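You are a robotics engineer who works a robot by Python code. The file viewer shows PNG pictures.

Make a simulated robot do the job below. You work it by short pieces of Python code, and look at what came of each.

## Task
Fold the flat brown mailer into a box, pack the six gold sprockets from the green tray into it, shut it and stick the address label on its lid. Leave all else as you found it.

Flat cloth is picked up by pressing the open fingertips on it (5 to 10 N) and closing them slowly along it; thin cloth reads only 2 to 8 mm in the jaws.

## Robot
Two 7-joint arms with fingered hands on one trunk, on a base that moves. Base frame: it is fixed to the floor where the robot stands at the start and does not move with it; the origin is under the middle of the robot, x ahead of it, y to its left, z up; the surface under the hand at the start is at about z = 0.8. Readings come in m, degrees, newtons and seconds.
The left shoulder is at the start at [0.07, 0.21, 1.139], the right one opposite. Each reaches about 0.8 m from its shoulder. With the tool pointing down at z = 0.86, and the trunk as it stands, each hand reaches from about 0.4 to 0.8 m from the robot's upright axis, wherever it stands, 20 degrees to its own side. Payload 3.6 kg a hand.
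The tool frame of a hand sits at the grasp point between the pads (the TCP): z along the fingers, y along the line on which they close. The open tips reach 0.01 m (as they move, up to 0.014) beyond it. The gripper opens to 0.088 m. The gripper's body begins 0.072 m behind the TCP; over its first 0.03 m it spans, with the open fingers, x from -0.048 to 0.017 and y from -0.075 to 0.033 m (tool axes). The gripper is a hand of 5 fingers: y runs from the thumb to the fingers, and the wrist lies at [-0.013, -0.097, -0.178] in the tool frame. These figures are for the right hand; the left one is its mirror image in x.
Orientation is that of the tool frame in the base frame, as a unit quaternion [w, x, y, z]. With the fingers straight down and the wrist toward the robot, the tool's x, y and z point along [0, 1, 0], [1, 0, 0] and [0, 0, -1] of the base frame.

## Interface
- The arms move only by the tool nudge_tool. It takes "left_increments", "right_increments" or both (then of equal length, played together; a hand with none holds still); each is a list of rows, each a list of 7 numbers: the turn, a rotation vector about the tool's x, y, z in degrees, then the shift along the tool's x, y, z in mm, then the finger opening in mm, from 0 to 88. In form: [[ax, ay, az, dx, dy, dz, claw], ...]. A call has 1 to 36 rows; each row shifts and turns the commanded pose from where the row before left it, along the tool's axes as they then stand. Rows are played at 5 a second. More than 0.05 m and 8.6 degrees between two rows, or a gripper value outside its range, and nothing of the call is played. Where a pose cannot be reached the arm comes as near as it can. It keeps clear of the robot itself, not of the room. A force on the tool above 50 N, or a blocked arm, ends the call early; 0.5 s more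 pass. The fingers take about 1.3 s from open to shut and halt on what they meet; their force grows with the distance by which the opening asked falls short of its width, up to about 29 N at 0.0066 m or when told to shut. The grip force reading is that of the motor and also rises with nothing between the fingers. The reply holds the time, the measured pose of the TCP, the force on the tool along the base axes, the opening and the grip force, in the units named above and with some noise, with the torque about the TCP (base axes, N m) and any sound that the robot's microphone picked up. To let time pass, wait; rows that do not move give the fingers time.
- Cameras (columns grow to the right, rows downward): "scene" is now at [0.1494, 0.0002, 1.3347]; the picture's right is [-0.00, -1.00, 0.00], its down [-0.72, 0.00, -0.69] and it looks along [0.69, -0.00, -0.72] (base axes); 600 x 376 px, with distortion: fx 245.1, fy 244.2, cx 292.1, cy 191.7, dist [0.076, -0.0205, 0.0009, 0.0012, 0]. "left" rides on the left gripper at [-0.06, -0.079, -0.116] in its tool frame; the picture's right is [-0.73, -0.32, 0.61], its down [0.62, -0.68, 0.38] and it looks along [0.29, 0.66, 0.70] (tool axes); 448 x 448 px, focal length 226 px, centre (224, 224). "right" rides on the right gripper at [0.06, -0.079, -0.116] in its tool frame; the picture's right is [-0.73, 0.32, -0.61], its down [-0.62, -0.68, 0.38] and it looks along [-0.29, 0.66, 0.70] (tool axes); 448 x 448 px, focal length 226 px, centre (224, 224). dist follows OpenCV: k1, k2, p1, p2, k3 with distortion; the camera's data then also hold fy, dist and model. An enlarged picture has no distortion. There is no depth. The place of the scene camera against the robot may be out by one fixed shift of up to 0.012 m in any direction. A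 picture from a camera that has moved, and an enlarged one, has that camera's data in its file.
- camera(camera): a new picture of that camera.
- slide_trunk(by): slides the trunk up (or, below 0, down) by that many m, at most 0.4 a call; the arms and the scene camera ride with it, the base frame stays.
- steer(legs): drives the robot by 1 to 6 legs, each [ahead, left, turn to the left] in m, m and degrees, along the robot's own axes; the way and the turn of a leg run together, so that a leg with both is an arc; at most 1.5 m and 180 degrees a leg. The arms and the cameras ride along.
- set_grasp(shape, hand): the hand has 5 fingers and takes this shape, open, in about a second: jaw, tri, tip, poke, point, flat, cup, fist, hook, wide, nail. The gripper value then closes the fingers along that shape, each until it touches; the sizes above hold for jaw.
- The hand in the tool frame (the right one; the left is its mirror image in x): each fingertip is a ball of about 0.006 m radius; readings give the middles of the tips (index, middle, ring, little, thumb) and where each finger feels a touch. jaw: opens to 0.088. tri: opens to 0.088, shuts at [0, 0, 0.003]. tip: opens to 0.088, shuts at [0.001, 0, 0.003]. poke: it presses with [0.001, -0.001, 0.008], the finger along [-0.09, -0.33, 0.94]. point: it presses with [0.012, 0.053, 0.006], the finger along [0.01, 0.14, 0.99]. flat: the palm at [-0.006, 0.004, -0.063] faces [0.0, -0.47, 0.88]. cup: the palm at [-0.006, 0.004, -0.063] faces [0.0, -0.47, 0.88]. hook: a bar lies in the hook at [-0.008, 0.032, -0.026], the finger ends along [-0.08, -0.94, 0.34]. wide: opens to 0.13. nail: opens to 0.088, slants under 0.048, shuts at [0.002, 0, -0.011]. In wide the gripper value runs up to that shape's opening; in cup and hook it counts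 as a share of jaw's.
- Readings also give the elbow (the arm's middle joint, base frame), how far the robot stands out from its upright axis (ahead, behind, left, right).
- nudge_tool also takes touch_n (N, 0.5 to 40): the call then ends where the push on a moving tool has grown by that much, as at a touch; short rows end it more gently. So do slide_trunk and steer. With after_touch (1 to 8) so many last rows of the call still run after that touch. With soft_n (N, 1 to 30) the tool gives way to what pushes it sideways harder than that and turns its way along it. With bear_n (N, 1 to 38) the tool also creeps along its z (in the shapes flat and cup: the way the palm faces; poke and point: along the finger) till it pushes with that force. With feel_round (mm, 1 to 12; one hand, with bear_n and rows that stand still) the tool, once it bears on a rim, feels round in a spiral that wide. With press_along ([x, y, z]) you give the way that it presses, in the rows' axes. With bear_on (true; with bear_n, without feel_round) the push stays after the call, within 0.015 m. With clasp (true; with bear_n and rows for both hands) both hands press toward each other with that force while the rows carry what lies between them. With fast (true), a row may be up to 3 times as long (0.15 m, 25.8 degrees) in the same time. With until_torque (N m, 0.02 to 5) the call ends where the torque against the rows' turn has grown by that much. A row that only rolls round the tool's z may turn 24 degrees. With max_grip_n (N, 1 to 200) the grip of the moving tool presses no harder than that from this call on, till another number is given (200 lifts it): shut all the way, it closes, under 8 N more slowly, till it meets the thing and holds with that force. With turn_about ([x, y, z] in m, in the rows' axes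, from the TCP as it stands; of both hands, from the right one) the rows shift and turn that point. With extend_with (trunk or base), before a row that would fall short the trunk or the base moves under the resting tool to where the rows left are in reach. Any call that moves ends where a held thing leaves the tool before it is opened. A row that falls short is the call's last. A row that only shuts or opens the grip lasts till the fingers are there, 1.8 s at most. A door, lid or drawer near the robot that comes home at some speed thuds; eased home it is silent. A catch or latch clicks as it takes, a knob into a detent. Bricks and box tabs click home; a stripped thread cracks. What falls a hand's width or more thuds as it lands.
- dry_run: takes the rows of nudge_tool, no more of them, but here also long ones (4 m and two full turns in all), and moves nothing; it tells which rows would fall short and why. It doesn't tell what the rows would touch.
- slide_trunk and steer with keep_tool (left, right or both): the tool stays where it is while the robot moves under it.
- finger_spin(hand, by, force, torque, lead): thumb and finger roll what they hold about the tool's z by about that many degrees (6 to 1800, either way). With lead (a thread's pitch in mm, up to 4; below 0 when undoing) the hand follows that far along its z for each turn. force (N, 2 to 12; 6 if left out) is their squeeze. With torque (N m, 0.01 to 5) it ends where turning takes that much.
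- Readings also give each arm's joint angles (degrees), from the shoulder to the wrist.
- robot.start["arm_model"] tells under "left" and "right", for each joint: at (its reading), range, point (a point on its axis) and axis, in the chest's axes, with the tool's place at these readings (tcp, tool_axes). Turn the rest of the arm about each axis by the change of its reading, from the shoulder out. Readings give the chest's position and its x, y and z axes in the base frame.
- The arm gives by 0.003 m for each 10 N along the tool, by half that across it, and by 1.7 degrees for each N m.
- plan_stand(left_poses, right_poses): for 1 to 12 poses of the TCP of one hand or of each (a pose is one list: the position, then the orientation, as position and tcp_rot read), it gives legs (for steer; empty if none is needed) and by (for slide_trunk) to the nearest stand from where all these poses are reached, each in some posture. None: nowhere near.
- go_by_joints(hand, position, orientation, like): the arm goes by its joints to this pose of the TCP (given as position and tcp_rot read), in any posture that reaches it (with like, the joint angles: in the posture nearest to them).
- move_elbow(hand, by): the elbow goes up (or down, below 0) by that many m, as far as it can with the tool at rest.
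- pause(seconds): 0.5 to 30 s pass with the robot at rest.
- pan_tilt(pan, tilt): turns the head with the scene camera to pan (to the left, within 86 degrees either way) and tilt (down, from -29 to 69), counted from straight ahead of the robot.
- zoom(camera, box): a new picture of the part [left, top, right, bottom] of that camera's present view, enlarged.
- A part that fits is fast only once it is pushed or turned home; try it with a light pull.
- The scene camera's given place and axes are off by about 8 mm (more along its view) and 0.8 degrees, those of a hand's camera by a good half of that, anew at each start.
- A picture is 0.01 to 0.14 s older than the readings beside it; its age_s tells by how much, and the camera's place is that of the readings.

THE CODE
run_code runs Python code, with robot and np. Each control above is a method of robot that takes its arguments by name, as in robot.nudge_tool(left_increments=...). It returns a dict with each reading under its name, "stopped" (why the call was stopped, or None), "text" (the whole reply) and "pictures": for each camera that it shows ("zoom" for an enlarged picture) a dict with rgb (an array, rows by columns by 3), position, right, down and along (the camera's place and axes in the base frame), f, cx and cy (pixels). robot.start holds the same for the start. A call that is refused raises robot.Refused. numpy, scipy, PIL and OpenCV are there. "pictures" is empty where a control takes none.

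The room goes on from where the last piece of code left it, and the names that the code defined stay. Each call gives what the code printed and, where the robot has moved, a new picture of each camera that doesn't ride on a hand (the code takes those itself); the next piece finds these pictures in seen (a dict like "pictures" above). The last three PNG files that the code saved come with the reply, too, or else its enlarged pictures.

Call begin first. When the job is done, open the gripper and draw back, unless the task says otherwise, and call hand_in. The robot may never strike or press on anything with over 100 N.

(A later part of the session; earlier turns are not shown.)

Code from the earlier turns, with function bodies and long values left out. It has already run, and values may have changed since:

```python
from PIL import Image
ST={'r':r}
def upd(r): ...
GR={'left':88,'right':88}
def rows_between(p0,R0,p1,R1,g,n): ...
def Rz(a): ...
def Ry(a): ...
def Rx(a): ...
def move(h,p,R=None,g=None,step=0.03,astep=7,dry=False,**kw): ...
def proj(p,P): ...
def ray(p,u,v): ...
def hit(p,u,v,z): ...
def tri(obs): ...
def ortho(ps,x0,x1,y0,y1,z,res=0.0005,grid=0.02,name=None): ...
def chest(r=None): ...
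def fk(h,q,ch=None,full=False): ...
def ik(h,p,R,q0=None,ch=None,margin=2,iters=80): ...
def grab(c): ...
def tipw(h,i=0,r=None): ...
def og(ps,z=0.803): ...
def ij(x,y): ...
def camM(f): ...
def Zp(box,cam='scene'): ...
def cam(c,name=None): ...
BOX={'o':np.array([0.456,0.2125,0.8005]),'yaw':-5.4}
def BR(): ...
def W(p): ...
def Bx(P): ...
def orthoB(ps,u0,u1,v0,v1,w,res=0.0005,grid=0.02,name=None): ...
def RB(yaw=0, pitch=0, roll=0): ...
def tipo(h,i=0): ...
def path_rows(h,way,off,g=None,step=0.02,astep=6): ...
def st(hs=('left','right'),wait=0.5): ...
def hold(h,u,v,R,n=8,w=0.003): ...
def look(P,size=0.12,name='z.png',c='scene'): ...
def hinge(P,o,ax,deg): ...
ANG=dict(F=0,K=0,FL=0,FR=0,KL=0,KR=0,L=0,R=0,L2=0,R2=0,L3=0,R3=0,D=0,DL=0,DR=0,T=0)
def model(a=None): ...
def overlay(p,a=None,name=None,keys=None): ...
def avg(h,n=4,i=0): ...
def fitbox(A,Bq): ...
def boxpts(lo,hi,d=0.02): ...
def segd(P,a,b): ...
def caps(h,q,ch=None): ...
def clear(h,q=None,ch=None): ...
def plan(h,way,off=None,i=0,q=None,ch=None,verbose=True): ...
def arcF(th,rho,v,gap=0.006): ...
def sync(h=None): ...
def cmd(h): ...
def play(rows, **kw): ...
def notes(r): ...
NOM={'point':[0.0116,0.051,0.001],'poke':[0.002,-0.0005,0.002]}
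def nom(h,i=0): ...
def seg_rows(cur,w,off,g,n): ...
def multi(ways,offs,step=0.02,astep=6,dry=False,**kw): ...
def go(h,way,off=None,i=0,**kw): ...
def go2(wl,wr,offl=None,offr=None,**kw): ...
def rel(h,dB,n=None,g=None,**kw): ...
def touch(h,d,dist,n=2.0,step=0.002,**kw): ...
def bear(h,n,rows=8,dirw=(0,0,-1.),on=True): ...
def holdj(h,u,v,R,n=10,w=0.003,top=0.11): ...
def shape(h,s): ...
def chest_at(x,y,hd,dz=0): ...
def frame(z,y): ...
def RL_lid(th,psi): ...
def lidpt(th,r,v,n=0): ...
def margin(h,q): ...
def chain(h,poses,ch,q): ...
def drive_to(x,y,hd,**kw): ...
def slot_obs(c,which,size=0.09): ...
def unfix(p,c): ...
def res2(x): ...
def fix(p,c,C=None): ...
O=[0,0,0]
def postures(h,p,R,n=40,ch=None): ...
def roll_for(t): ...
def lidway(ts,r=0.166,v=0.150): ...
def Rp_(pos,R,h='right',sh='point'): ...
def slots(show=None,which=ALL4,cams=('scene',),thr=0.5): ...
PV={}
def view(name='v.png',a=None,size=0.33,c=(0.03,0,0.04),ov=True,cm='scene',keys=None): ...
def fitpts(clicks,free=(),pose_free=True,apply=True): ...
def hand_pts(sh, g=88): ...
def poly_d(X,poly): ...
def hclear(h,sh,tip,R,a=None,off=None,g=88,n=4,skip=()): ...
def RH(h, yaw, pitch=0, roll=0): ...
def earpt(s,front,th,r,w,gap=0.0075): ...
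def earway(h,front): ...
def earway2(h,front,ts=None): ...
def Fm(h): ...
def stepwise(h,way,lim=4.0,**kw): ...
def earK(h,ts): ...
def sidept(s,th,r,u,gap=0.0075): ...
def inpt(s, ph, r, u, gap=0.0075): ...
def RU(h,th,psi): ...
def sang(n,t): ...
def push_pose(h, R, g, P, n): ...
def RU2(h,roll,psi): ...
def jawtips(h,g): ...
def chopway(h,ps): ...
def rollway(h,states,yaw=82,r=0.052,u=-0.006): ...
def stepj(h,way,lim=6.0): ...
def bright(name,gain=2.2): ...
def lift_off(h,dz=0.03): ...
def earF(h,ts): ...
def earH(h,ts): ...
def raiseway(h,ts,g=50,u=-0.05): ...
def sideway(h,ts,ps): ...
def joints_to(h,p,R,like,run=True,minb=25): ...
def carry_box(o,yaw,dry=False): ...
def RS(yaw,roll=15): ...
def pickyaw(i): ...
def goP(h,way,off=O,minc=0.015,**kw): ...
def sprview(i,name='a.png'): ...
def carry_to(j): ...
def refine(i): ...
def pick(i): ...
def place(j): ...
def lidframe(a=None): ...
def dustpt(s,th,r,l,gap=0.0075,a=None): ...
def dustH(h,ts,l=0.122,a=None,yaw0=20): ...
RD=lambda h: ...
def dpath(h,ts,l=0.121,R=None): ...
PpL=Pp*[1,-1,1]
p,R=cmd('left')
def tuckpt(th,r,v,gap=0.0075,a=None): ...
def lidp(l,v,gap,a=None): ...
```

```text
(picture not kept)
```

```python
RK=RH('right',10,55); RT=RH('left',55,-10,3)
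offR=np.array(NOM['point']); offL=offR*[-1,1,1]
wayK=[(W([0.0,-0.19,0.23]),RD('right')),(W([-0.06,-0.10,0.25]),RH('right',25,35,8)),(W([-0.03,-0.035,0.215]),RK),(lidp(0.118,-0.02,-0.02),RK)]
for dz in (0.203,0.15,0.10):
    ch=chest_at(-0.0746,0.249,0,dz); print(dz)
    plan('right',wayK,off=offR,ch=ch)
    plan('left',[(W([0.125,0.06,0.35]),RH('left',25,-3,0)),(tuckpt(-12,0.054,0.03)+[0,0,0.04],RT)]+[(tuckpt(t,0.054-t*0.00006,0.03),RT) for t in (-10,45,100)],off=offL,ch=ch)
```

```text
0.203
right [ 0.   -0.19  0.23] err 0.000 [ 65  69 -93 102 125 -29 -40] (0.131, 'fore', 'card')
right [-0.06 -0.1   0.25] err 0.000 [-14  46 -29 132  -9 -26  48] (0.183, 'wrist', 'card')
right [-0.03  -0.035  0.215] err 0.000 [-29 -21  -8 106 -53  15  30] (0.166, 'wrist', 'table')
right [ 0.071 -0.02   0.193] err 0.000 [ -8 -21  -3  86 -41  13  19] (0.125, 'fore', 'table')
left [0.125 0.06  0.35 ] err 0.000 [ 92  40 -94  97  72 -59  37] (0.396, 'palm', 'tray')
left [0.114 0.03  0.33 ] err 0.000 [ 89  31 -91  77  97 -63 -11] (0.383, 'palm', 'table')
left [0.112 0.03  0.292] err 0.000 [ 85  31 -92  77  95 -59 -12] (0.344, 'palm', 'table')
left [0.064 0.03  0.283] err 0.000 [ 85  38 -95  92  90 -56  -2] (0.336, 'palm', 'table')
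left [0.044 0.03  0.241] err 0.000 [ 82  39 -97  95  85 -51   1] (0.294, 'palm', 'table')
0.15
right [ 0.   -0.19  0.23] err 0.000 [ 74  73 -94 107 122 -33 -31] (0.11, 'fore', 'card')
right [-0.06 -0.1   0.25] err 0.000 [ 22  67 -65 141 -26 -41  86] (0.183, 'wrist', 'card')
right [-0.03  -0.035  0.215] err 0.000 [ 10  32 -68 117 -71 -62  91] (0.166, 'wrist', 'table')
right [ 0.071 -0.02   0.193] err 0.000 [ 21  24 -65  97 -67 -52  97] (0.125, 'fore', 'table')
left [0.125 0.06  0.35 ] err 0.000 [ 97  40 -91  97  77 -64  35] (0.362, 'palm', 'table')
left [0.114 0.03  0.33 ] err 0.000 [ 93  31 -87  77  99 -69 -10] (0.383, 'palm', 'table')
left [0.112 0.03  0.292] err 0.000 [ 89  32 -89  78  97 -65 -11] (0.344, 'palm', 'table')
left [0.064 0.03  0.283] err 0.000 [ 89  39 -90  93  93 -62  -1] (0.336, 'palm', 'table')
left [0.044 0.03  0.241] err 0.000 [ 86  41 -93  98  88 -58   2] (0.294, 'palm', 'table')
0.1
right [ 0.   -0.19  0.23] err 0.000 [ 81  75 -94 110 120 -38 -24] (0.088, 'fore', 'card')
right [-0.06 -0.1   0.25] err 0.024 [ 31  70 -65 142 -16 -38  84] (0.183, 'wrist', 'card')
right [-0.03  -0.035  0.215] err 0.008 [ 12  33 -67 126 -63 -64  81] (0.166, 'wrist', 'table')
right [ 0.071 -0.02   0.193] err 0.000 [ 23  26 -63 106 -58 -54  87] (0.125, 'fore', 'table')
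left [0.125 0.06  0.35 ] err 0.000 [101  39 -88  94  82 -69  32] (0.32, 'palm', 'table')
left [0.114 0.03  0.33 ] err 0.000 [ 96  30 -84  74 101 -75 -10] (0.377, 'upper', 'bench')
left [0.112 0.03  0.292] err 0.000 [ 93  31 -85  77  99 -71 -10] (0.344, 'palm', 'table')
left [0.064 0.03  0.283] err 0.000 [ 93  38 -86  92  96 -68  -1] (0.336, 'palm', 'table')
left [0.044 0.03  0.241] err 0.000 [ 89  41 -89  98  91 -64   2] (0.294, 'palm', 'table')
at 1605 s; pictures: none, as the robot has not moved
```

```python
q0=np.array(ST['r']['right_joint angles']); res=[]
Pk=lidp(0.11,0.0,-0.0075)
for yaw in (0,15,30,45):
  for pitch in (10,20,30,40,50):
    for roll in (0,15,30,45,60):
        R=RH('right',yaw,pitch,roll)
        c=min([x for T in (75,102) for x in hclear('right','point',Pk,R,{'T':T},n=6) if not (x[1]=='index' and x[2]=='D')])
        if c[0]<8: continue
        for dz in (0.12,0.2):
          ch=chest_at(-0.0746,0.249,0,dz)
          q,e=ik('right',Pk-R@offR,R,q0,ch,margin=5)
          res.append((yaw,pitch,roll,dz,c,round(e,3),np.round(q).astype(int).tolist(),clear('right',q,ch)[0]))
for r in res: print(r)
```

```text
(0, 40, 45, 0.12, (10, 'palm', 'DR'), 0.0, [45, 36, -86, 98, 120, 35, -32], (0.122, 'fore', 'table'))
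(0, 40, 45, 0.2, (10, 'palm', 'DR'), 0.0, [3, 0, -16, 80, 103, -18, -70], (0.122, 'fore', 'table'))
(0, 50, 0, 0.12, (17, 'curl', 'T'), 0.0, [35, 18, -78, 98, 131, 75, -89], (0.136, 'fore', 'table'))
(0, 50, 0, 0.2, (17, 'curl', 'T'), 0.0, [37, 15, -89, 81, 128, 75, -72], (0.136, 'fore', 'table'))
(0, 50, 15, 0.12, (17, 'palm', 'T'), 0.0, [59, 25, -107, 100, 141, 76, -59], (0.127, 'fore', 'table'))
(0, 50, 15, 0.2, (17, 'palm', 'T'), 0.0, [55, 18, -116, 83, 137, 76, -45], (0.127, 'fore', 'table'))
(0, 50, 30, 0.12, (19, 'palm', 'T'), 0.0, [60, 29, -109, 97, 129, 63, -40], (0.112, 'fore', 'table'))
(0, 50, 30, 0.2, (19, 'palm', 'T'), 0.0, [41, 25, -94, 80, 110, 53, -34], (0.112, 'fore', 'table'))
(15, 50, 0, 0.12, (9, 'palm', 'T'), 0.0, [67, 25, -116, 102, 145, 76, -62], (0.135, 'fore', 'table'))
(15, 50, 0, 0.2, (9, 'palm', 'T'), 0.0, [61, 18, -123, 86, 140, 76, -50], (0.135, 'fore', 'table'))
(15, 50, 15, 0.12, (13, 'palm', 'T'), 0.0, [68, 30, -118, 100, 134, 62, -45], (0.127, 'fore', 'table'))
(15, 50, 15, 0.2, (13, 'palm', 'T'), 0.0, [50, 27, -104, 83, 117, 53, -40], (0.127, 'fore', 'table'))
(30, 50, 0, 0.12, (9, 'palm', 'T'), 0.0, [74, 30, -123, 101, 134, 60, -50], (0.135, 'fore', 'table'))
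(30, 50, 0, 0.2, (9, 'palm', 'T'), 0.0, [55, 28, -110, 84, 118, 52, -46], (0.135, 'fore', 'table'))
at 1605 s; pictures: none, as the robot has not moved
```

```python
RK=RH('right',10,50,22)
goP('left',[(W([0.06,0.09,0.38]),RH('left',20,0,0))]); shape('left','point')
goP('left',[(W([0.125,0.06,0.36]),RH('left',35,-5,0)),(tuckpt(-14,0.054,0.035)+[0,0,0.045],RT)],off=offL); st(['left'])
goP('right',[(W([0.0,-0.20,0.23]),RD('right'))],off=offR)
Ps=W([-0.03,-0.04,0.22])
joints_to('right',Ps-RK@offR,RK,[55,45,-105,115,130,50,-40],run=False)
```

```text
left tip [0.1145 0.0331 0.336 ] th [0.0992 0.0509 0.3634] F [-0.07  0.04  0.27] touch None J [ 88  33 -89  79  96 -64 -11]
target [  45.   42. -109.  109.  112.   65.  -46.] 0.0 from [ 62.7  70.8 -90.4 102.  125.9 -29.9 -41.4] (0.141, 'wrist', 'card') (1, 'index', 'DR')
NOT RUN
at 1613 s; pictures: scene
```

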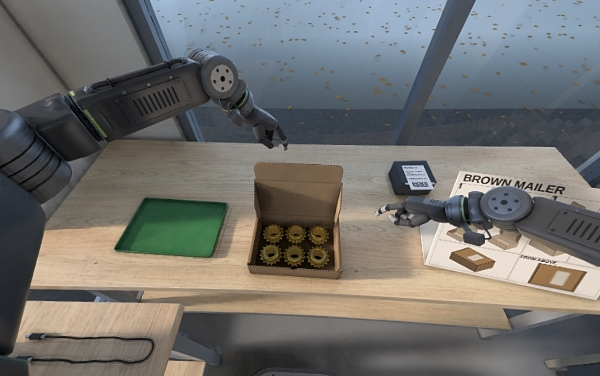

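```python
goP('right',[(W([-0.07,-0.17,0.23]),RD('right'))],off=offR)
Ps=W([-0.05,-0.05,0.22])
if joints_to('right',Ps-RK@offR,RK,[45,45,-105,112,115,60,-45],run=True):
    st(['right'])
    plan('right',[(lidp(0.11,0.0,-0.03),RK),(lidp(0.11,0.0,-0.0075),RK)],off=offR)
    go('right',[(lidp(0.11,0.0,-0.03),RK),(lidp(0.11,0.0,-0.0075),RK)],dry=True)
    print(hclear('right','point',lidp(0.11,0,-0.0075),RK,{'T':102},n=6))
```

```text
target [  41.   44. -107.  112.  109.   65.  -47.] 0.0 from [ 62.   77.4 -96.3 118.6 109.9 -20.  -26.9] (0.173, 'wrist', 'table') (63, 'index', 'DR')
[37.6, 45.3, -103.3, 112.7, 108.3, 62.9, -48.5]
right tip [-0.0492 -0.0507  0.2211] th [-0.0816 -0.0622  0.2163] F [ 0.13 -0.18 -0.26] touch None J [  38   45 -103  113  108   63  -48]
right [ 0.061 -0.     0.186] err 0.000 [ 43  29 -99  86 111  53 -38] (0.122, 'fore', 'table')
right [0.083 0.    0.185] err 0.000 [ 45  27 -99  81 111  50 -35] (0.121, 'fore', 'table')
every row is in reach 9
[(0, 'index', 'D'), (14, 'palm', 'T'), (15, 'palm', 'DR'), (21, 'index', 'T'), (23, 'curl', 'T'), (26, 'curl', 'D')]
at 1617 s; pictures: scene
```

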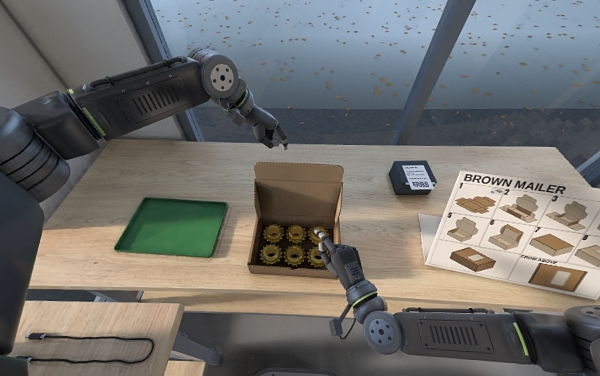

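```python
go('right',[(W([0.0,-0.005,0.20]),RK),(lidp(0.115,0.01,-0.03),RK)])
go('right',[(lidp(0.115,0.01,-0.0075),RK)],step=0.004,touch_n=2.5); st(['right'])
def tpath(ts,v=0.03,a=None): return [(t,tuckpt(t,0.054-max(t,0)*0.00006,v,a=a),RT) for t in ts]
go('left',[(tpath([-12])[0][1]+[0,0,0.03],RT)]); go('left',[(tpath([-12])[0][1],RT)],step=0.005,touch_n=2.0); st(['left'])
def steps2(h,way,lim=7,lim2=13):
    o='left' if h=='right' else 'right'
    for t,P,R in way:
        go(h,[(P,R)],step=0.005,astep=4); upd(robot.pause(seconds=0.5)); f=Fm(h); f2=Fm(o)
        print(t,np.round(f,1),[i for i,x in enumerate(ST['r'].get(h+'_touch') or []) if x],'other',np.round(f2,1),np.round(Bx(tipw(o)),4))
        if np.linalg.norm(f)>lim or np.linalg.norm(f2)>lim2: print('LIMIT'); return False
    return True
steps2('left',tpath([0,10,20,30,45]))
view('v.png',{'T':45},size=0.25,c=(0.05,0,0.2),keys=['D','T','DL','DR','F','L','R'])
PV['l']=cam('left'); overlay(PV['l'],{'T':45},'l.png',['D','T','DL','DR','K','L']);Image.open('l.png').resize((896,896),Image.LANCZOS).save('l.png')
```

```text
right tip [0.0838 0.0088 0.19  ] th [ 0.0514 -0.0027  0.1853] F [-0.13 -0.06  0.  ] touch None J [ 45  26 -98  82 113  51 -38]
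left tip [0.1132 0.0284 0.2911] th [0.0979 0.0462 0.3185] F [ 0.24 -0.29 -0.22] touch None J [ 84  32 -91  78  94 -59 -11]
0 [-0.4  0.3 -0.5] [] other [ 0.2  0.1 -0.2] [0.0838 0.0088 0.19  ]
10 [1.5 0.1 0.6] [0] other [-3.1 -0.7  0.5] [0.0812 0.0087 0.1895]
20 [3.9 0.1 0.4] [0] other [-6.3 -1.2  0.2] [0.0792 0.009  0.1902]
30 [4.4 0.2 2.3] [0] other [-8.7 -0.8 -0.2] [0.0794 0.01   0.1894]
45 [3.5 0.7 5.2] [0] other [-7.6 -1.2  0.1] [0.0802 0.0084 0.1904]
at 1633 s; pictures: scene, v.png, l.png
```

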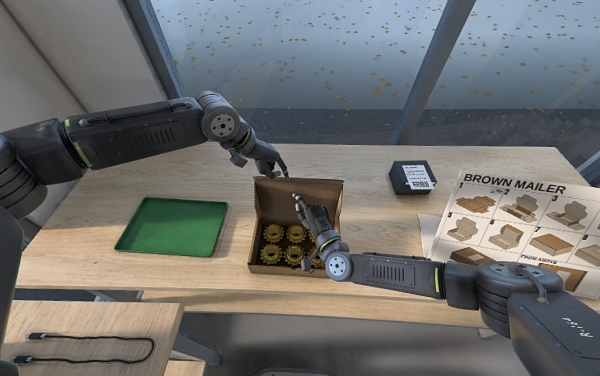

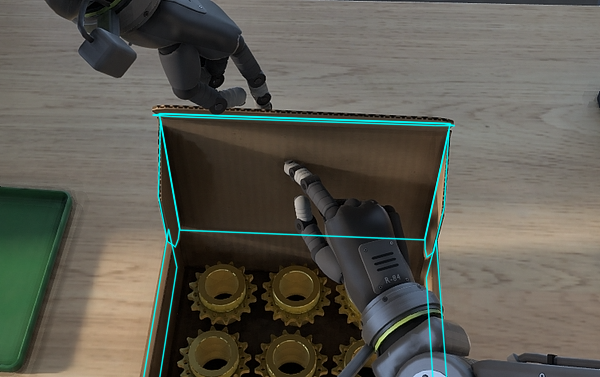

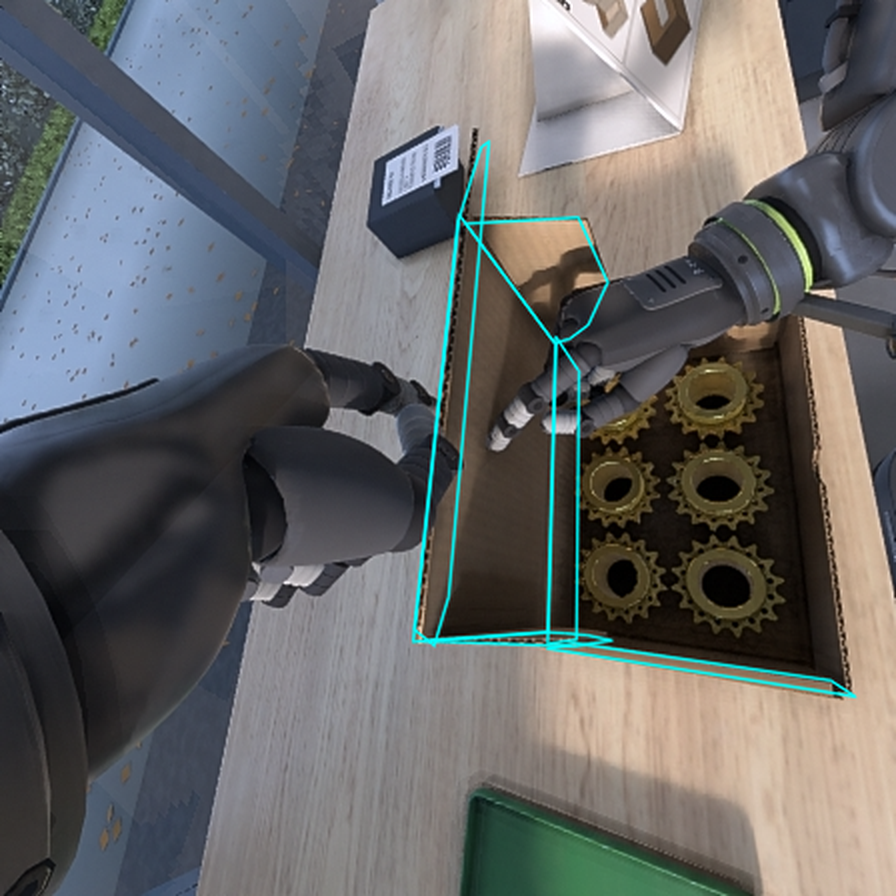

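```python
steps2('left',tpath([58,70,80,90,100],a={'D':-0.5}))
view('v.png',{'T':97,'D':-0.5},size=0.25,c=(0.05,0,0.2),keys=['D','T','DL','DR','F','L','R'])
PV['l']=cam('left'); overlay(PV['l'],{'T':97,'D':-0.5},'l.png',['D','T','DL','DR','K','L']);Image.open('l.png').resize((896,896),Image.LANCZOS).save('l.png')
PV['r']=cam('right'); overlay(PV['r'],{'T':97,'D':-0.5},'r.png',['D','T','DL','DR','K','L']);Image.open('r.png').resize((896,896),Image.LANCZOS).save('r.png')
```

```text
58 [3.9 0.5 3.8] [0] other [-8.6 -1.2 -0.2] [0.0796 0.0097 0.1901]
70 [3.  0.1 4.4] [0] other [-6.5  0.6  0.1] [0.0807 0.0094 0.1936]
80 [ 3.3 -0.1  3.9] [0] other [-6.1 -0.2  0.1] [0.0805 0.0094 0.1945]
90 [2.2 0.8 4.2] [0] other [-4.   0.5  1.5] [0.0815 0.0095 0.193 ]
100 [1.1 1.5 4.6] [0] other [-2.8 -0.3  1.3] [0.0808 0.0089 0.1907]
at 1641 s; pictures: scene, v.png, l.png, r.png
```

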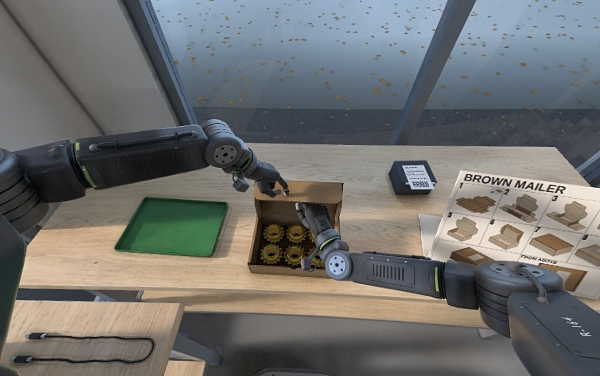

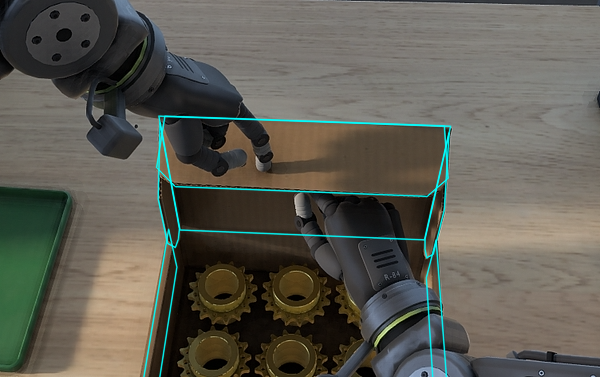

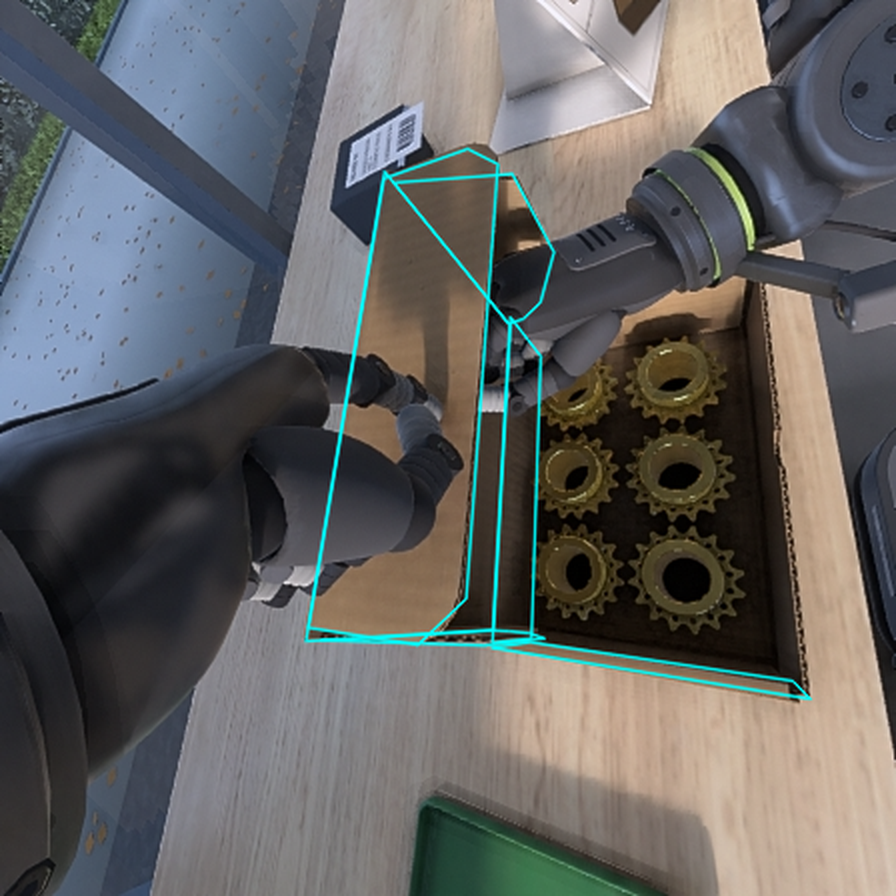

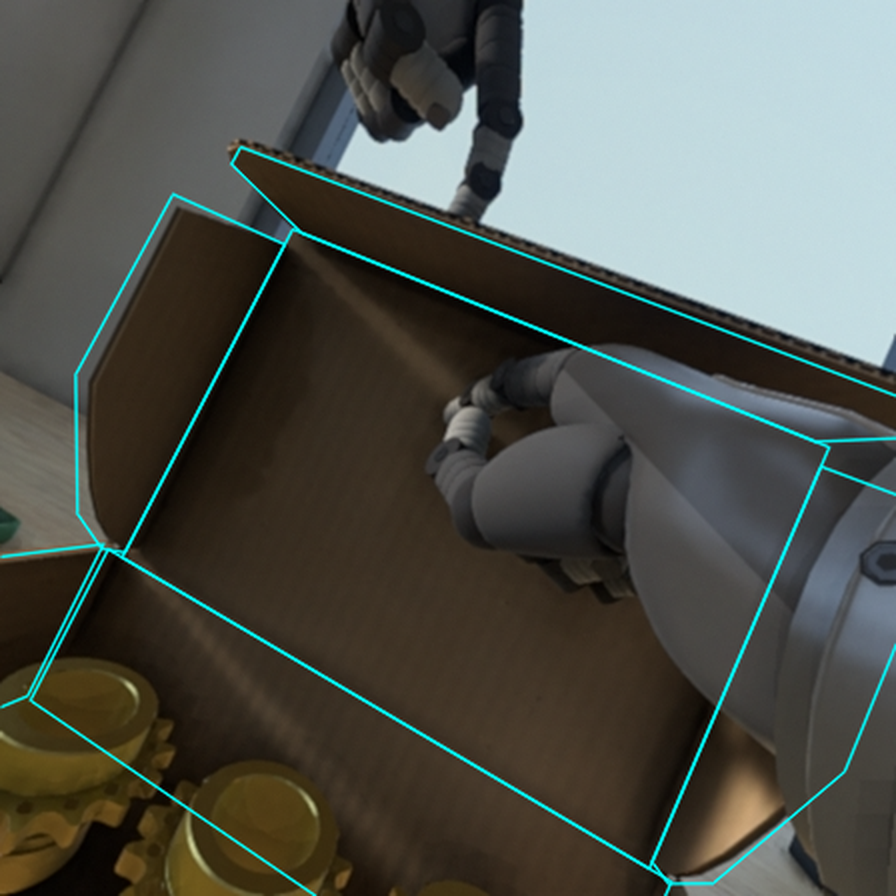

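```python
steps2('left',tpath([105],a={'D':-0.5}))
go('left',[(P,R) for t,P,R in tpath([95,85,75,65,55,45],a={'D':-0.5})],step=0.006); st()
rel('left',[0,0,0.05])
go('right',[(lidp(0.115,0.01,-0.03),RK),(W([0.0,-0.005,0.195]),RK),(W([-0.05,-0.04,0.20]),RK)]); st(['right'],1.0)
view('v.png',{'T':68,'D':0},size=0.25,c=(0.03,0,0.16),keys=['D','T','DL','DR','F','L','R'])
PV['l']=cam('left'); overlay(PV['l'],{'T':68,'D':0},'l.png',['D','T','DL','DR','K','L','F']);Image.open('l.png').resize((896,896),Image.LANCZOS).save('l.png')
PV['r']=cam('right'); overlay(PV['r'],{'T':68,'D':0},'r.png',['D','T','DL','DR','K','L']);Image.open('r.png').resize((896,896),Image.LANCZOS).save('r.png')
```

```text
105 [0.3 1.3 4.5] [0] other [-1.9 -0.2  0.1] [0.0825 0.0108 0.1918]
left tip [0.0607 0.0291 0.283 ] th [0.0458 0.0467 0.3109] F [0.01 0.   0.03] touch None J [ 85  39 -94  95  88 -56   0]
right tip [0.0832 0.0104 0.1899] th [ 0.0507 -0.0016  0.1844] F [-0.25  0.1  -0.11] touch None J [ 45  26 -98  82 113  51 -37]
right tip [-0.0493 -0.0403  0.2024] th [-0.0818 -0.0523  0.1969] F [ 0.04  0.07 -0.1 ] touch None J [  36   42 -102  108  106   63  -47]
at 1650 s; pictures: scene, v.png, l.png, r.png
```

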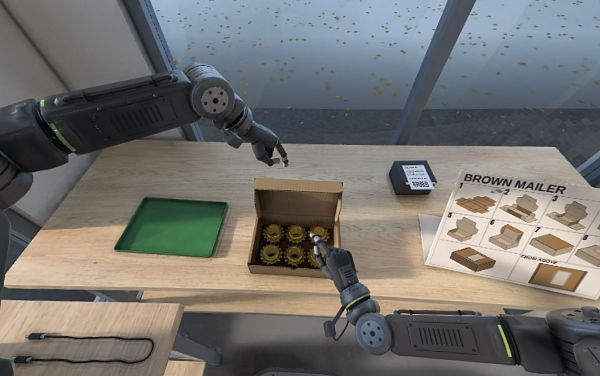

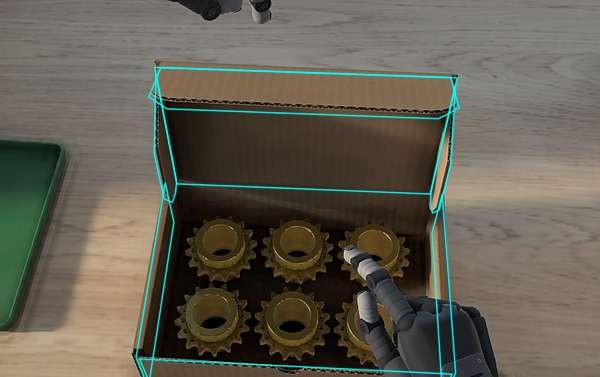

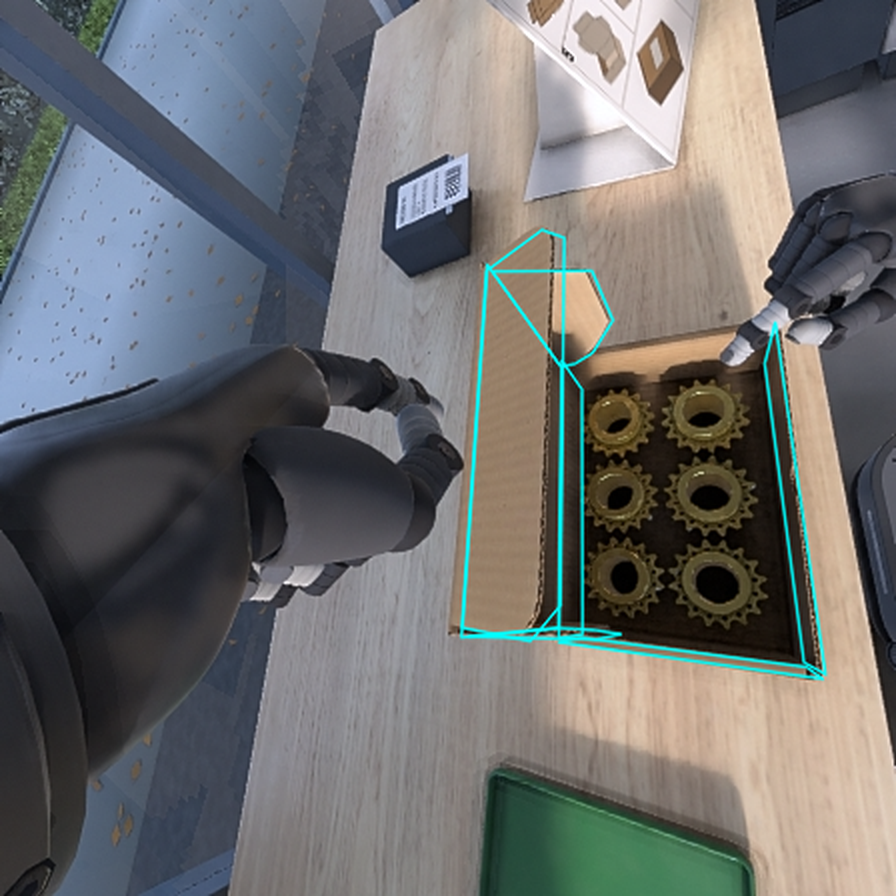

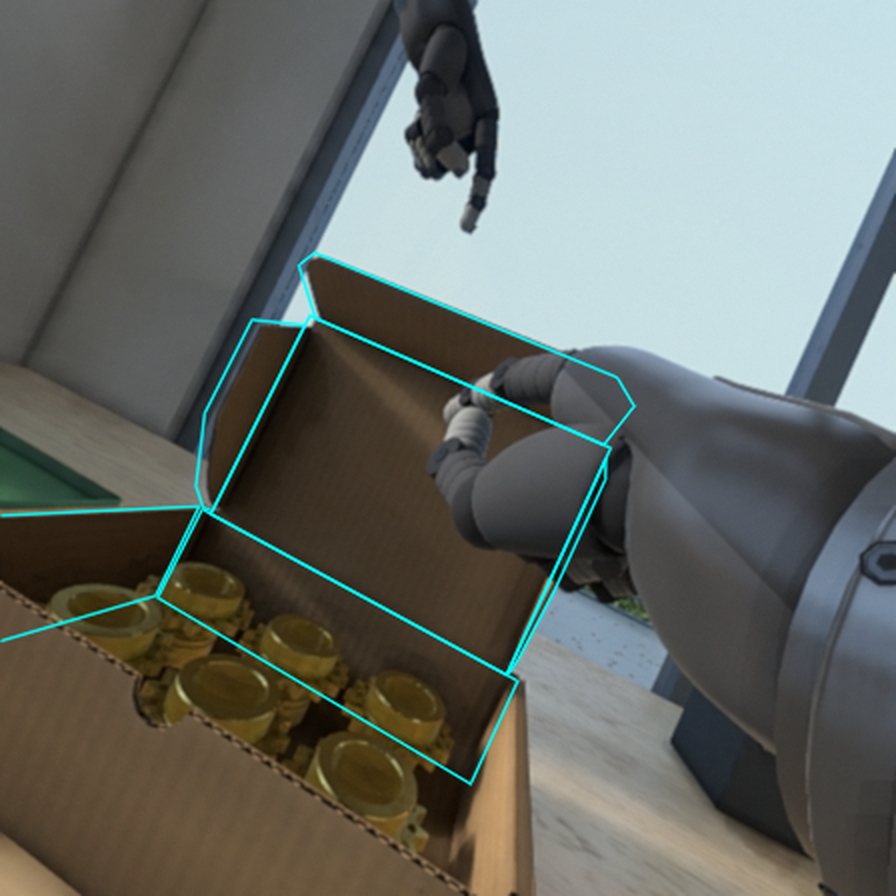

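```python
ANG['T']=67; ANG['D']=-1
for D in (0,20,45,65,90):
    a={'D':D,'T':67 if D<70 else 90}
    P=lidp(0.149,0.045,0.0075,a); res=[]
    for yaw in (45,60,75,90):
      for pitch in (-10,0,10,20):
        for roll in (0,10,20,30):
            c=hclear('left','point',P,RH('left',yaw,pitch,roll),a,n=12)
            ci=min(x[0] for x in c if x[1]=='index'); co=min([x for x in c if x[1]!='index'] or [(99,)])
            res.append((min(co[0],12)+3*min(ci,0),ci,co,yaw,pitch,roll))
    res.sort(key=lambda x:-x[0])
    print(D,[(r[1],r[2][0],r[3:]) for r in res[:14]])
for a in ({'D':65,'T':60},{'D':65,'T':103},{'D':71,'T':102}):
    P=tuckpt(a['T'],0.047,0.0,a=a); print(a,np.round(Bx(P),4),hclear('right','point',P,RK,a,n=5))
for x,dz in ((-0.0746,0.2),(-0.15,0.12),(-0.2,0.1),(-0.2,0.15)):
    ch=chest_at(x,0.249,0,dz); print(x,dz)
    plan('right',[(W([-0.12,-0.01,0.15]),RK),(tuckpt(102,0.047,0,a={'D':71}),RK)],off=offR,ch=ch)
    plan('left',[(lidp(0.149,0.045,0.02,{'D':0}),RH('left',75,0,20)),(lidp(0.149,0.045,0.0075,{'D':65}),RH('left',75,5,10)),(lidp(0.149,0.045,0.0075,{'D':91}),RH('left',75,5,0))],off=offL,ch=ch)
```

```text
0 [(0, 10, (90, -10, 30)), (0, 9, (90, 0, 30)), (0, 8, (90, -10, 20)), (0, 8, (90, 10, 30)), (0, 8, (90, 20, 30)), (0, 6, (75, -10, 30)), (0, 5, (90, -10, 10)), (0, 5, (90, 0, 20)), (0, 4, (75, -10, 20)), (0, 4, (90, 10, 20)), (0, 3, (75, -10, 10)), (0, 3, (90, -10, 0)), (0, 3, (90, 20, 20)), (0, 2, (60, -10, 20))]
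20 [(0, 12, (75, -10, 30)), (0, 14, (90, -10, 20)), (0, 17, (90, -10, 30)), (0, 12, (90, 0, 20)), (0, 15, (90, 0, 30)), (0, 13, (90, 10, 30)), (0, 11, (90, -10, 10)), (0, 11, (90, 20, 30)), (0, 10, (75, -10, 20)), (0, 10, (90, 10, 20)), (0, 9, (75, 0, 30)), (0, 9, (90, -10, 0)), (0, 9, (90, 0, 10)), (0, 8, (60, -10, 30))]
45 [(0, 13, (45, -10, 0)), (0, 13, (45, -10, 10)), (0, 13, (45, -10, 20)), (0, 13, (45, -10, 30)), (0, 13, (60, -10, 0)), (0, 14, (60, -10, 10)), (0, 15, (60, -10, 20)), (0, 16, (60, -10, 30)), (0, 14, (75, -10, 0)), (0, 16, (75, -10, 10)), (0, 18, (75, -10, 20)), (0, 20, (75, -10, 30)), (0, 12, (75, 0, 10)), (0, 14, (75, 0, 20))]
65 [(0, 19, (45, -10, 0)), (0, 20, (45, -10, 10)), (0, 20, (45, -10, 20)), (0, 18, (45, -10, 30)), (0, 15, (45, 0, 0)), (0, 15, (45, 0, 10)), (0, 15, (45, 0, 20)), (0, 19, (60, -10, 0)), (0, 20, (60, -10, 10)), (0, 21, (60, -10, 20)), (0, 22, (60, -10, 30)), (0, 15, (60, 0, 0)), (0, 16, (60, 0, 10)), (0, 17, (60, 0, 20))]
90 [(0, 27, (45, -10, 0)), (0, 27, (45, -10, 10)), (0, 25, (45, -10, 20)), (0, 17, (45, -10, 30)), (0, 23, (45, 0, 0)), (0, 23, (45, 0, 10)), (0, 19, (45, 0, 20)), (0, 19, (45, 10, 0)), (0, 18, (45, 10, 10)), (0, 13, (45, 10, 20)), (0, 14, (45, 20, 0)), (0, 27, (60, -10, 0)), (0, 27, (60, -10, 10)), (0, 25, (60, -10, 20))]
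{'D': 65, 'T': 60} [-0.1062 -0.      0.127 ] [(0, 'index', 'T'), (7, 'curl', 'T'), (16, 'thumb', 'T'), (28, 'palm', 'T'), (40, 'index', 'D')]
{'D': 65, 'T': 103} [-0.0809 -0.      0.1029] [(0, 'index', 'T'), (16, 'curl', 'F'), (20, 'index', 'F'), (22, 'curl', 'T'), (27, 'thumb', 'F')]
{'D': 71, 'T': 102} [-0.0837  0.      0.0856] [(0, 'index', 'T'), (3, 'index', 'F'), (15, 'curl', 'F'), (21, 'thumb', 'F'), (24, 'curl', 'T')]
-0.0746 0.2
right [-0.12 -0.01  0.15] err 0.000 [  27   34 -106  101  100   70  -47] (0.141, 'palm', 'table')
right [-0.084  0.     0.086] err 0.000 [  27   25 -106   79   98   68  -34] (0.069, 'palm', 'table')
left [0.108 0.045 0.223] err 0.000 [ 75  11 -93  20 133 -79 -70] (0.259, 'palm', 'table')
left [-0.045  0.045  0.147] err 0.000 [  68   47 -102   92  118  -35  -54] (0.186, 'palm', 'table')
left [-0.063  0.045  0.082] err 0.000 [  63   46 -110   93  104  -18  -51] (0.127, 'palm', 'table')
-0.15 0.12
right [-0.12 -0.01  0.15] err 0.000 [  38   39 -100  112  114   62  -55] (0.128, 'palm', 'table')
right [-0.084  0.     0.086] err 0.000 [  37   31 -100   92  108   59  -43] (0.069, 'palm', 'table')
left [0.108 0.045 0.223] err 0.045 [  87    7 -122   14  162  -79  -70] (0.266, 'palm', 'table')
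left [-0.045  0.045  0.147] err 0.023 [  94   36 -127   80  155  -38  -71] (0.186, 'palm', 'table')
left [-0.063  0.045  0.082] err 0.000 [  88   38 -129   88  149  -20  -76] (0.127, 'palm', 'table')
-0.2 0.1
right [-0.12 -0.01  0.15] err 0.000 [ 43  38 -97 110 120  57 -55] (0.129, 'palm', 'table')
right [-0.084  0.     0.086] err 0.000 [ 41  30 -98  90 112  54 -41] (0.069, 'palm', 'table')
left [0.108 0.045 0.223] err 0.083 [  90   10 -120   21  162  -73  -68] (0.27, 'palm', 'table')
left [-0.045  0.045  0.147] err 0.060 [  92   30 -123   65  158  -48  -73] (0.186, 'palm', 'table')
left [-0.063  0.045  0.082] err 0.000 [  88   33 -125   76  152  -29  -78] (0.127, 'palm', 'table')
-0.2 0.15
right [-0.12 -0.01  0.15] err 0.000 [ 40  35 -99  99 113  57 -46] (0.141, 'palm', 'table')
right [-0.084  0.     0.086] err 0.000 [  39   25 -100   76  105   55  -31] (0.069, 'palm', 'table')
left [0.108 0.045 0.223] err 0.092 [ 81   5 -92   8 135 -79 -71] (0.274, 'palm', 'table')
left [-0.045  0.045  0.147] err 0.069 [ 74  30 -97  58 132 -54 -67] (0.186, 'palm', 'table')
left [-0.063  0.045  0.082] err 0.000 [  68   34 -100   68  125  -36  -69] (0.127, 'palm', 'table')
at 1650 s; pictures: none, as the robot has not moved
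```

```python
for v in (0.095,0.104):
  for ypr in ((55,-5,10),(60,0,15),(70,0,15),(70,0,5),(75,5,15)):
    R=RH('left',*ypr)
    print(v,ypr,[ [x for x in hclear('left','point',lidp(0.149,v,0.0075,{'D':D}),R,{'D':D},n=6) if x[1]!='index'][0] for D in (-4,0,20,45)],end=' ')
    q,e,mc=plan('left',[(lidp(0.149,v,0.02,{'D':0})+[0,0,0.06],R),(lidp(0.149,v,0.02,{'D':0}),R)],off=offL,verbose=False); print(np.round(q).astype(int),round(e,4))
```

```text
0.095 (55, -5, 10) [(-3, 'thumb', 'T'), (-2, 'thumb', 'T'), (5, 'thumb', 'D'), (12, 'thumb', 'D')] [ 74  38 -88  70 106 -53 -31] 0.0
0.095 (60, 0, 15) [(-3, 'thumb', 'T'), (-2, 'thumb', 'T'), (3, 'thumb', 'D'), (10, 'thumb', 'D')] [ 70  35 -83  59 116 -59 -46] 0.0001
0.095 (70, 0, 15) [(-1, 'thumb', 'D'), (-1, 'thumb', 'D'), (4, 'thumb', 'D'), (12, 'thumb', 'D')] [ 71  28 -82  45 119 -70 -61] 0.0002
0.095 (70, 0, 5) [(-3, 'thumb', 'T'), (-2, 'thumb', 'T'), (3, 'thumb', 'D'), (10, 'thumb', 'D')] [ 71  35 -84  61 112 -58 -56] 0.0001
0.095 (75, 5, 15) [(-3, 'thumb', 'D'), (-2, 'thumb', 'D'), (3, 'thumb', 'D'), (11, 'thumb', 'D')] [ 70  22 -79  32 123 -76 -74] 0.0001
0.104 (55, -5, 10) [(1, 'thumb', 'T'), (2, 'thumb', 'T'), (5, 'thumb', 'D'), (12, 'thumb', 'D')] [ 73  39 -88  69 106 -54 -32] 0.0
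0.104 (60, 0, 15) [(2, 'thumb', 'D'), (2, 'thumb', 'D'), (5, 'thumb', 'D'), (11, 'thumb', 'D')] [ 70  36 -83  59 117 -60 -47] 0.0001
0.104 (70, 0, 15) [(2, 'thumb', 'D'), (3, 'thumb', 'D'), (7, 'thumb', 'D'), (14, 'thumb', 'D')] [ 71  28 -82  44 120 -71 -62] 0.0002
0.104 (70, 0, 5) [(2, 'thumb', 'D'), (2, 'thumb', 'D'), (5, 'thumb', 'D'), (12, 'thumb', 'D')] [ 71  36 -83  61 113 -59 -57] 0.0002
0.104 (75, 5, 15) [(3, 'thumb', 'D'), (4, 'thumb', 'D'), (8, 'thumb', 'D'), (14, 'thumb', 'D')] [ 70  23 -79  31 123 -77 -75] 0.0001
at 1650 s; pictures: none, as the robot has not moved
```

```python
goP('right',[(W([-0.10,-0.03,0.20]),RK),(W([-0.155,-0.01,0.14]),RK)],off=offR); st(['right'])
RL0=RH('left',68,-5,15)
def lpath(Ds):
    out=[]
    for D in Ds:
        l=np.interp(D,[0,30,50],[0.152,0.146,0.142]); v=np.interp(D,[0,15,40,65],[0.104,0.104,0.08,0.055])
        R=RH('left',np.interp(D,[15,65],[68,60]),np.interp(D,[15,65],[-5,0]),np.interp(D,[15,65],[15,5]))
        out.append((D,lidp(l,v,0.0075,{'D':D}),R))
    return out
for D,P,R in lpath([-6,0,20,45,65]): print(D,hclear('left','point',P,R,{'D':max(D,-1)},n=3))
P=lpath([-7])[0][1]
goP('left',[(P+[0,0,0.09],RL0),(P+[0,0,0.035],RL0)],off=offL)
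go('left',[(P,RL0)],step=0.005,touch_n=2.0); st(['left'])
stepwise('left',lpath([0,8,16,24,32,40,46]),lim=5)
a={'D':46}
view('v.png',a,size=0.25,c=(0.0,0,0.12),keys=['D','T','DL','DR','F','L','R'])
PV['l']=cam('left'); overlay(PV['l'],a,'l.png',['D','T','DL','DR','K','L','F']);Image.open('l.png').resize((896,896),Image.LANCZOS).save('l.png')
PV['r']=cam('right'); overlay(PV['r'],a,'r.png',['D','T','DL','DR','K','L','F']);Image.open('r.png').resize((896,896),Image.LANCZOS).save('r.png')
```

```text
right tip [-0.1555 -0.0113  0.1419] th [-0.1881 -0.0233  0.1364] F [ 0.16  0.19 -0.07] touch None J [ 16  35 -99  99  91  68 -47]
-6 [(10, 'thumb', 'D'), (12, 'thumb', 'T'), (14, 'index', 'D')]
0 [(0, 'index', 'D'), (3, 'index', 'T'), (6, 'thumb', 'D')]
20 [(0, 'index', 'D'), (5, 'thumb', 'D'), (6, 'thumb', 'T')]
45 [(0, 'index', 'D'), (9, 'thumb', 'D'), (9, 'thumb', 'T')]
65 [(0, 'index', 'D'), (15, 'thumb', 'D'), (15, 'thumb', 'T')]
left tip [0.1151 0.1028 0.2239] th [0.1083 0.1272 0.2497] F [-0.11 -0.19  0.11] touch None J [ 75  28 -88  46 119 -69 -56]
0 [ 0.4  0.2 -0. ] 0.5 [0] | 8 [ 0.9 -0.6 -0.2] 1.1 [0] | 16 [0.7 0.7 0.6] 1.2 [0] | 24 [1.9 1.  0.7] 2.2 [0] | 32 [1.6 1.1 1.1] 2.3 [0] | 40 [1.5 1.1 1.3] 2.3 [0] | 46 [1.1 1.1 0.9] 1.8 [0] |
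at 1670 s; pictures: scene, v.png, l.png, r.png
```

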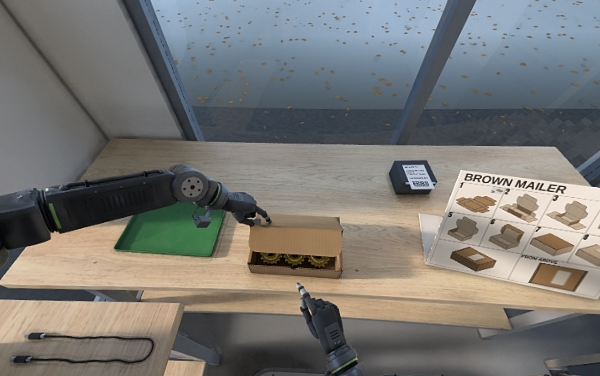

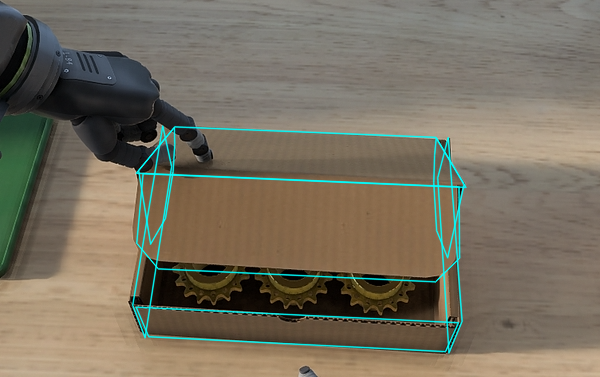

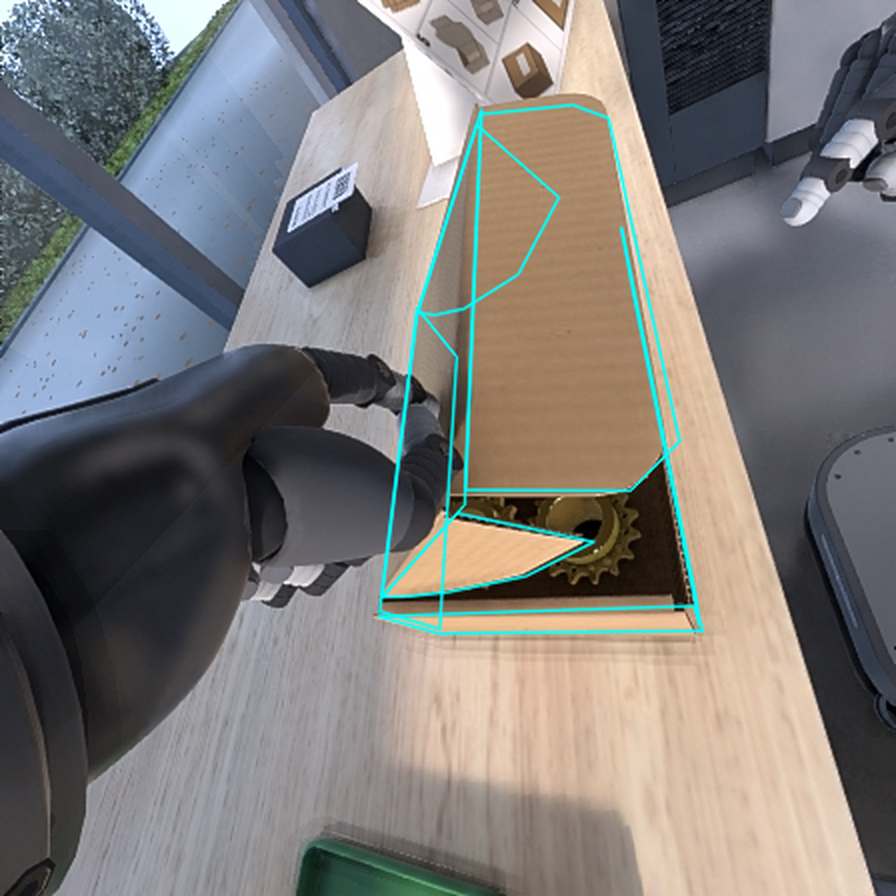

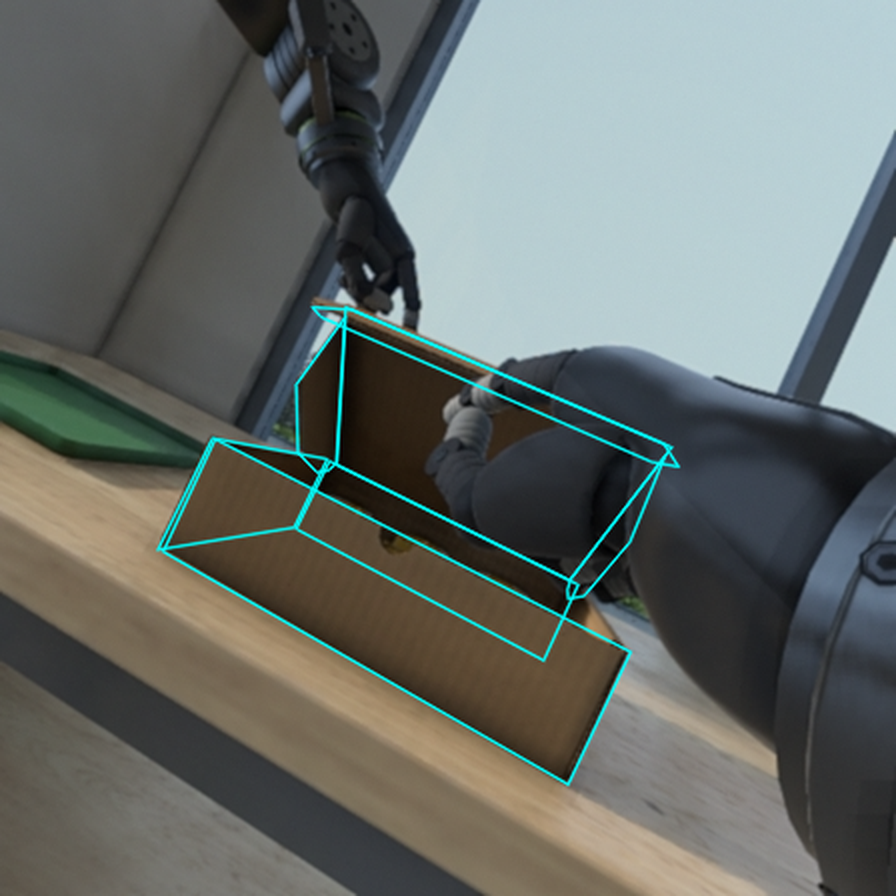

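```python
stepwise('left',lpath([52,58,62,65]),lim=5); st()
a={'D':64.5,'T':65}
view('v.png',a,size=0.22,c=(-0.03,0,0.1),keys=['D','T','F','L','R'])
PV['l']=cam('left'); overlay(PV['l'],a,'l.png',['D','T','DL','K','L','F']);Image.open('l.png').resize((896,896),Image.LANCZOS).save('l.png')
PV['r']=cam('right'); overlay(PV['r'],a,'r.png',['D','T','F']);Image.open('r.png').resize((896,896),Image.LANCZOS).save('r.png')
```

```text
52 [1.7 0.7 0.9] 2.0 [0] | 58 [1.2 0.5 0.6] 1.5 [0] | 62 [0.9 1.2 1.2] 2.0 [0] | 65 [0.9 0.7 1. ] 1.6 [0] | 
left tip [-0.0375  0.0546  0.1443] th [-0.0529  0.0766  0.1683] F [0.5  0.17 1.21] touch [[-0.0132, 0.0507, 0.0047], None, None, None, None] J [  67   52 -102  105   76  -28   -6]
right tip [-0.1555 -0.0111  0.1419] th [-0.188  -0.0231  0.1364] F [-0.02  0.36  0.19] touch None J [ 15  35 -98 100  91  68 -48]
at 1676 s; pictures: scene, v.png, l.png, r.png
```

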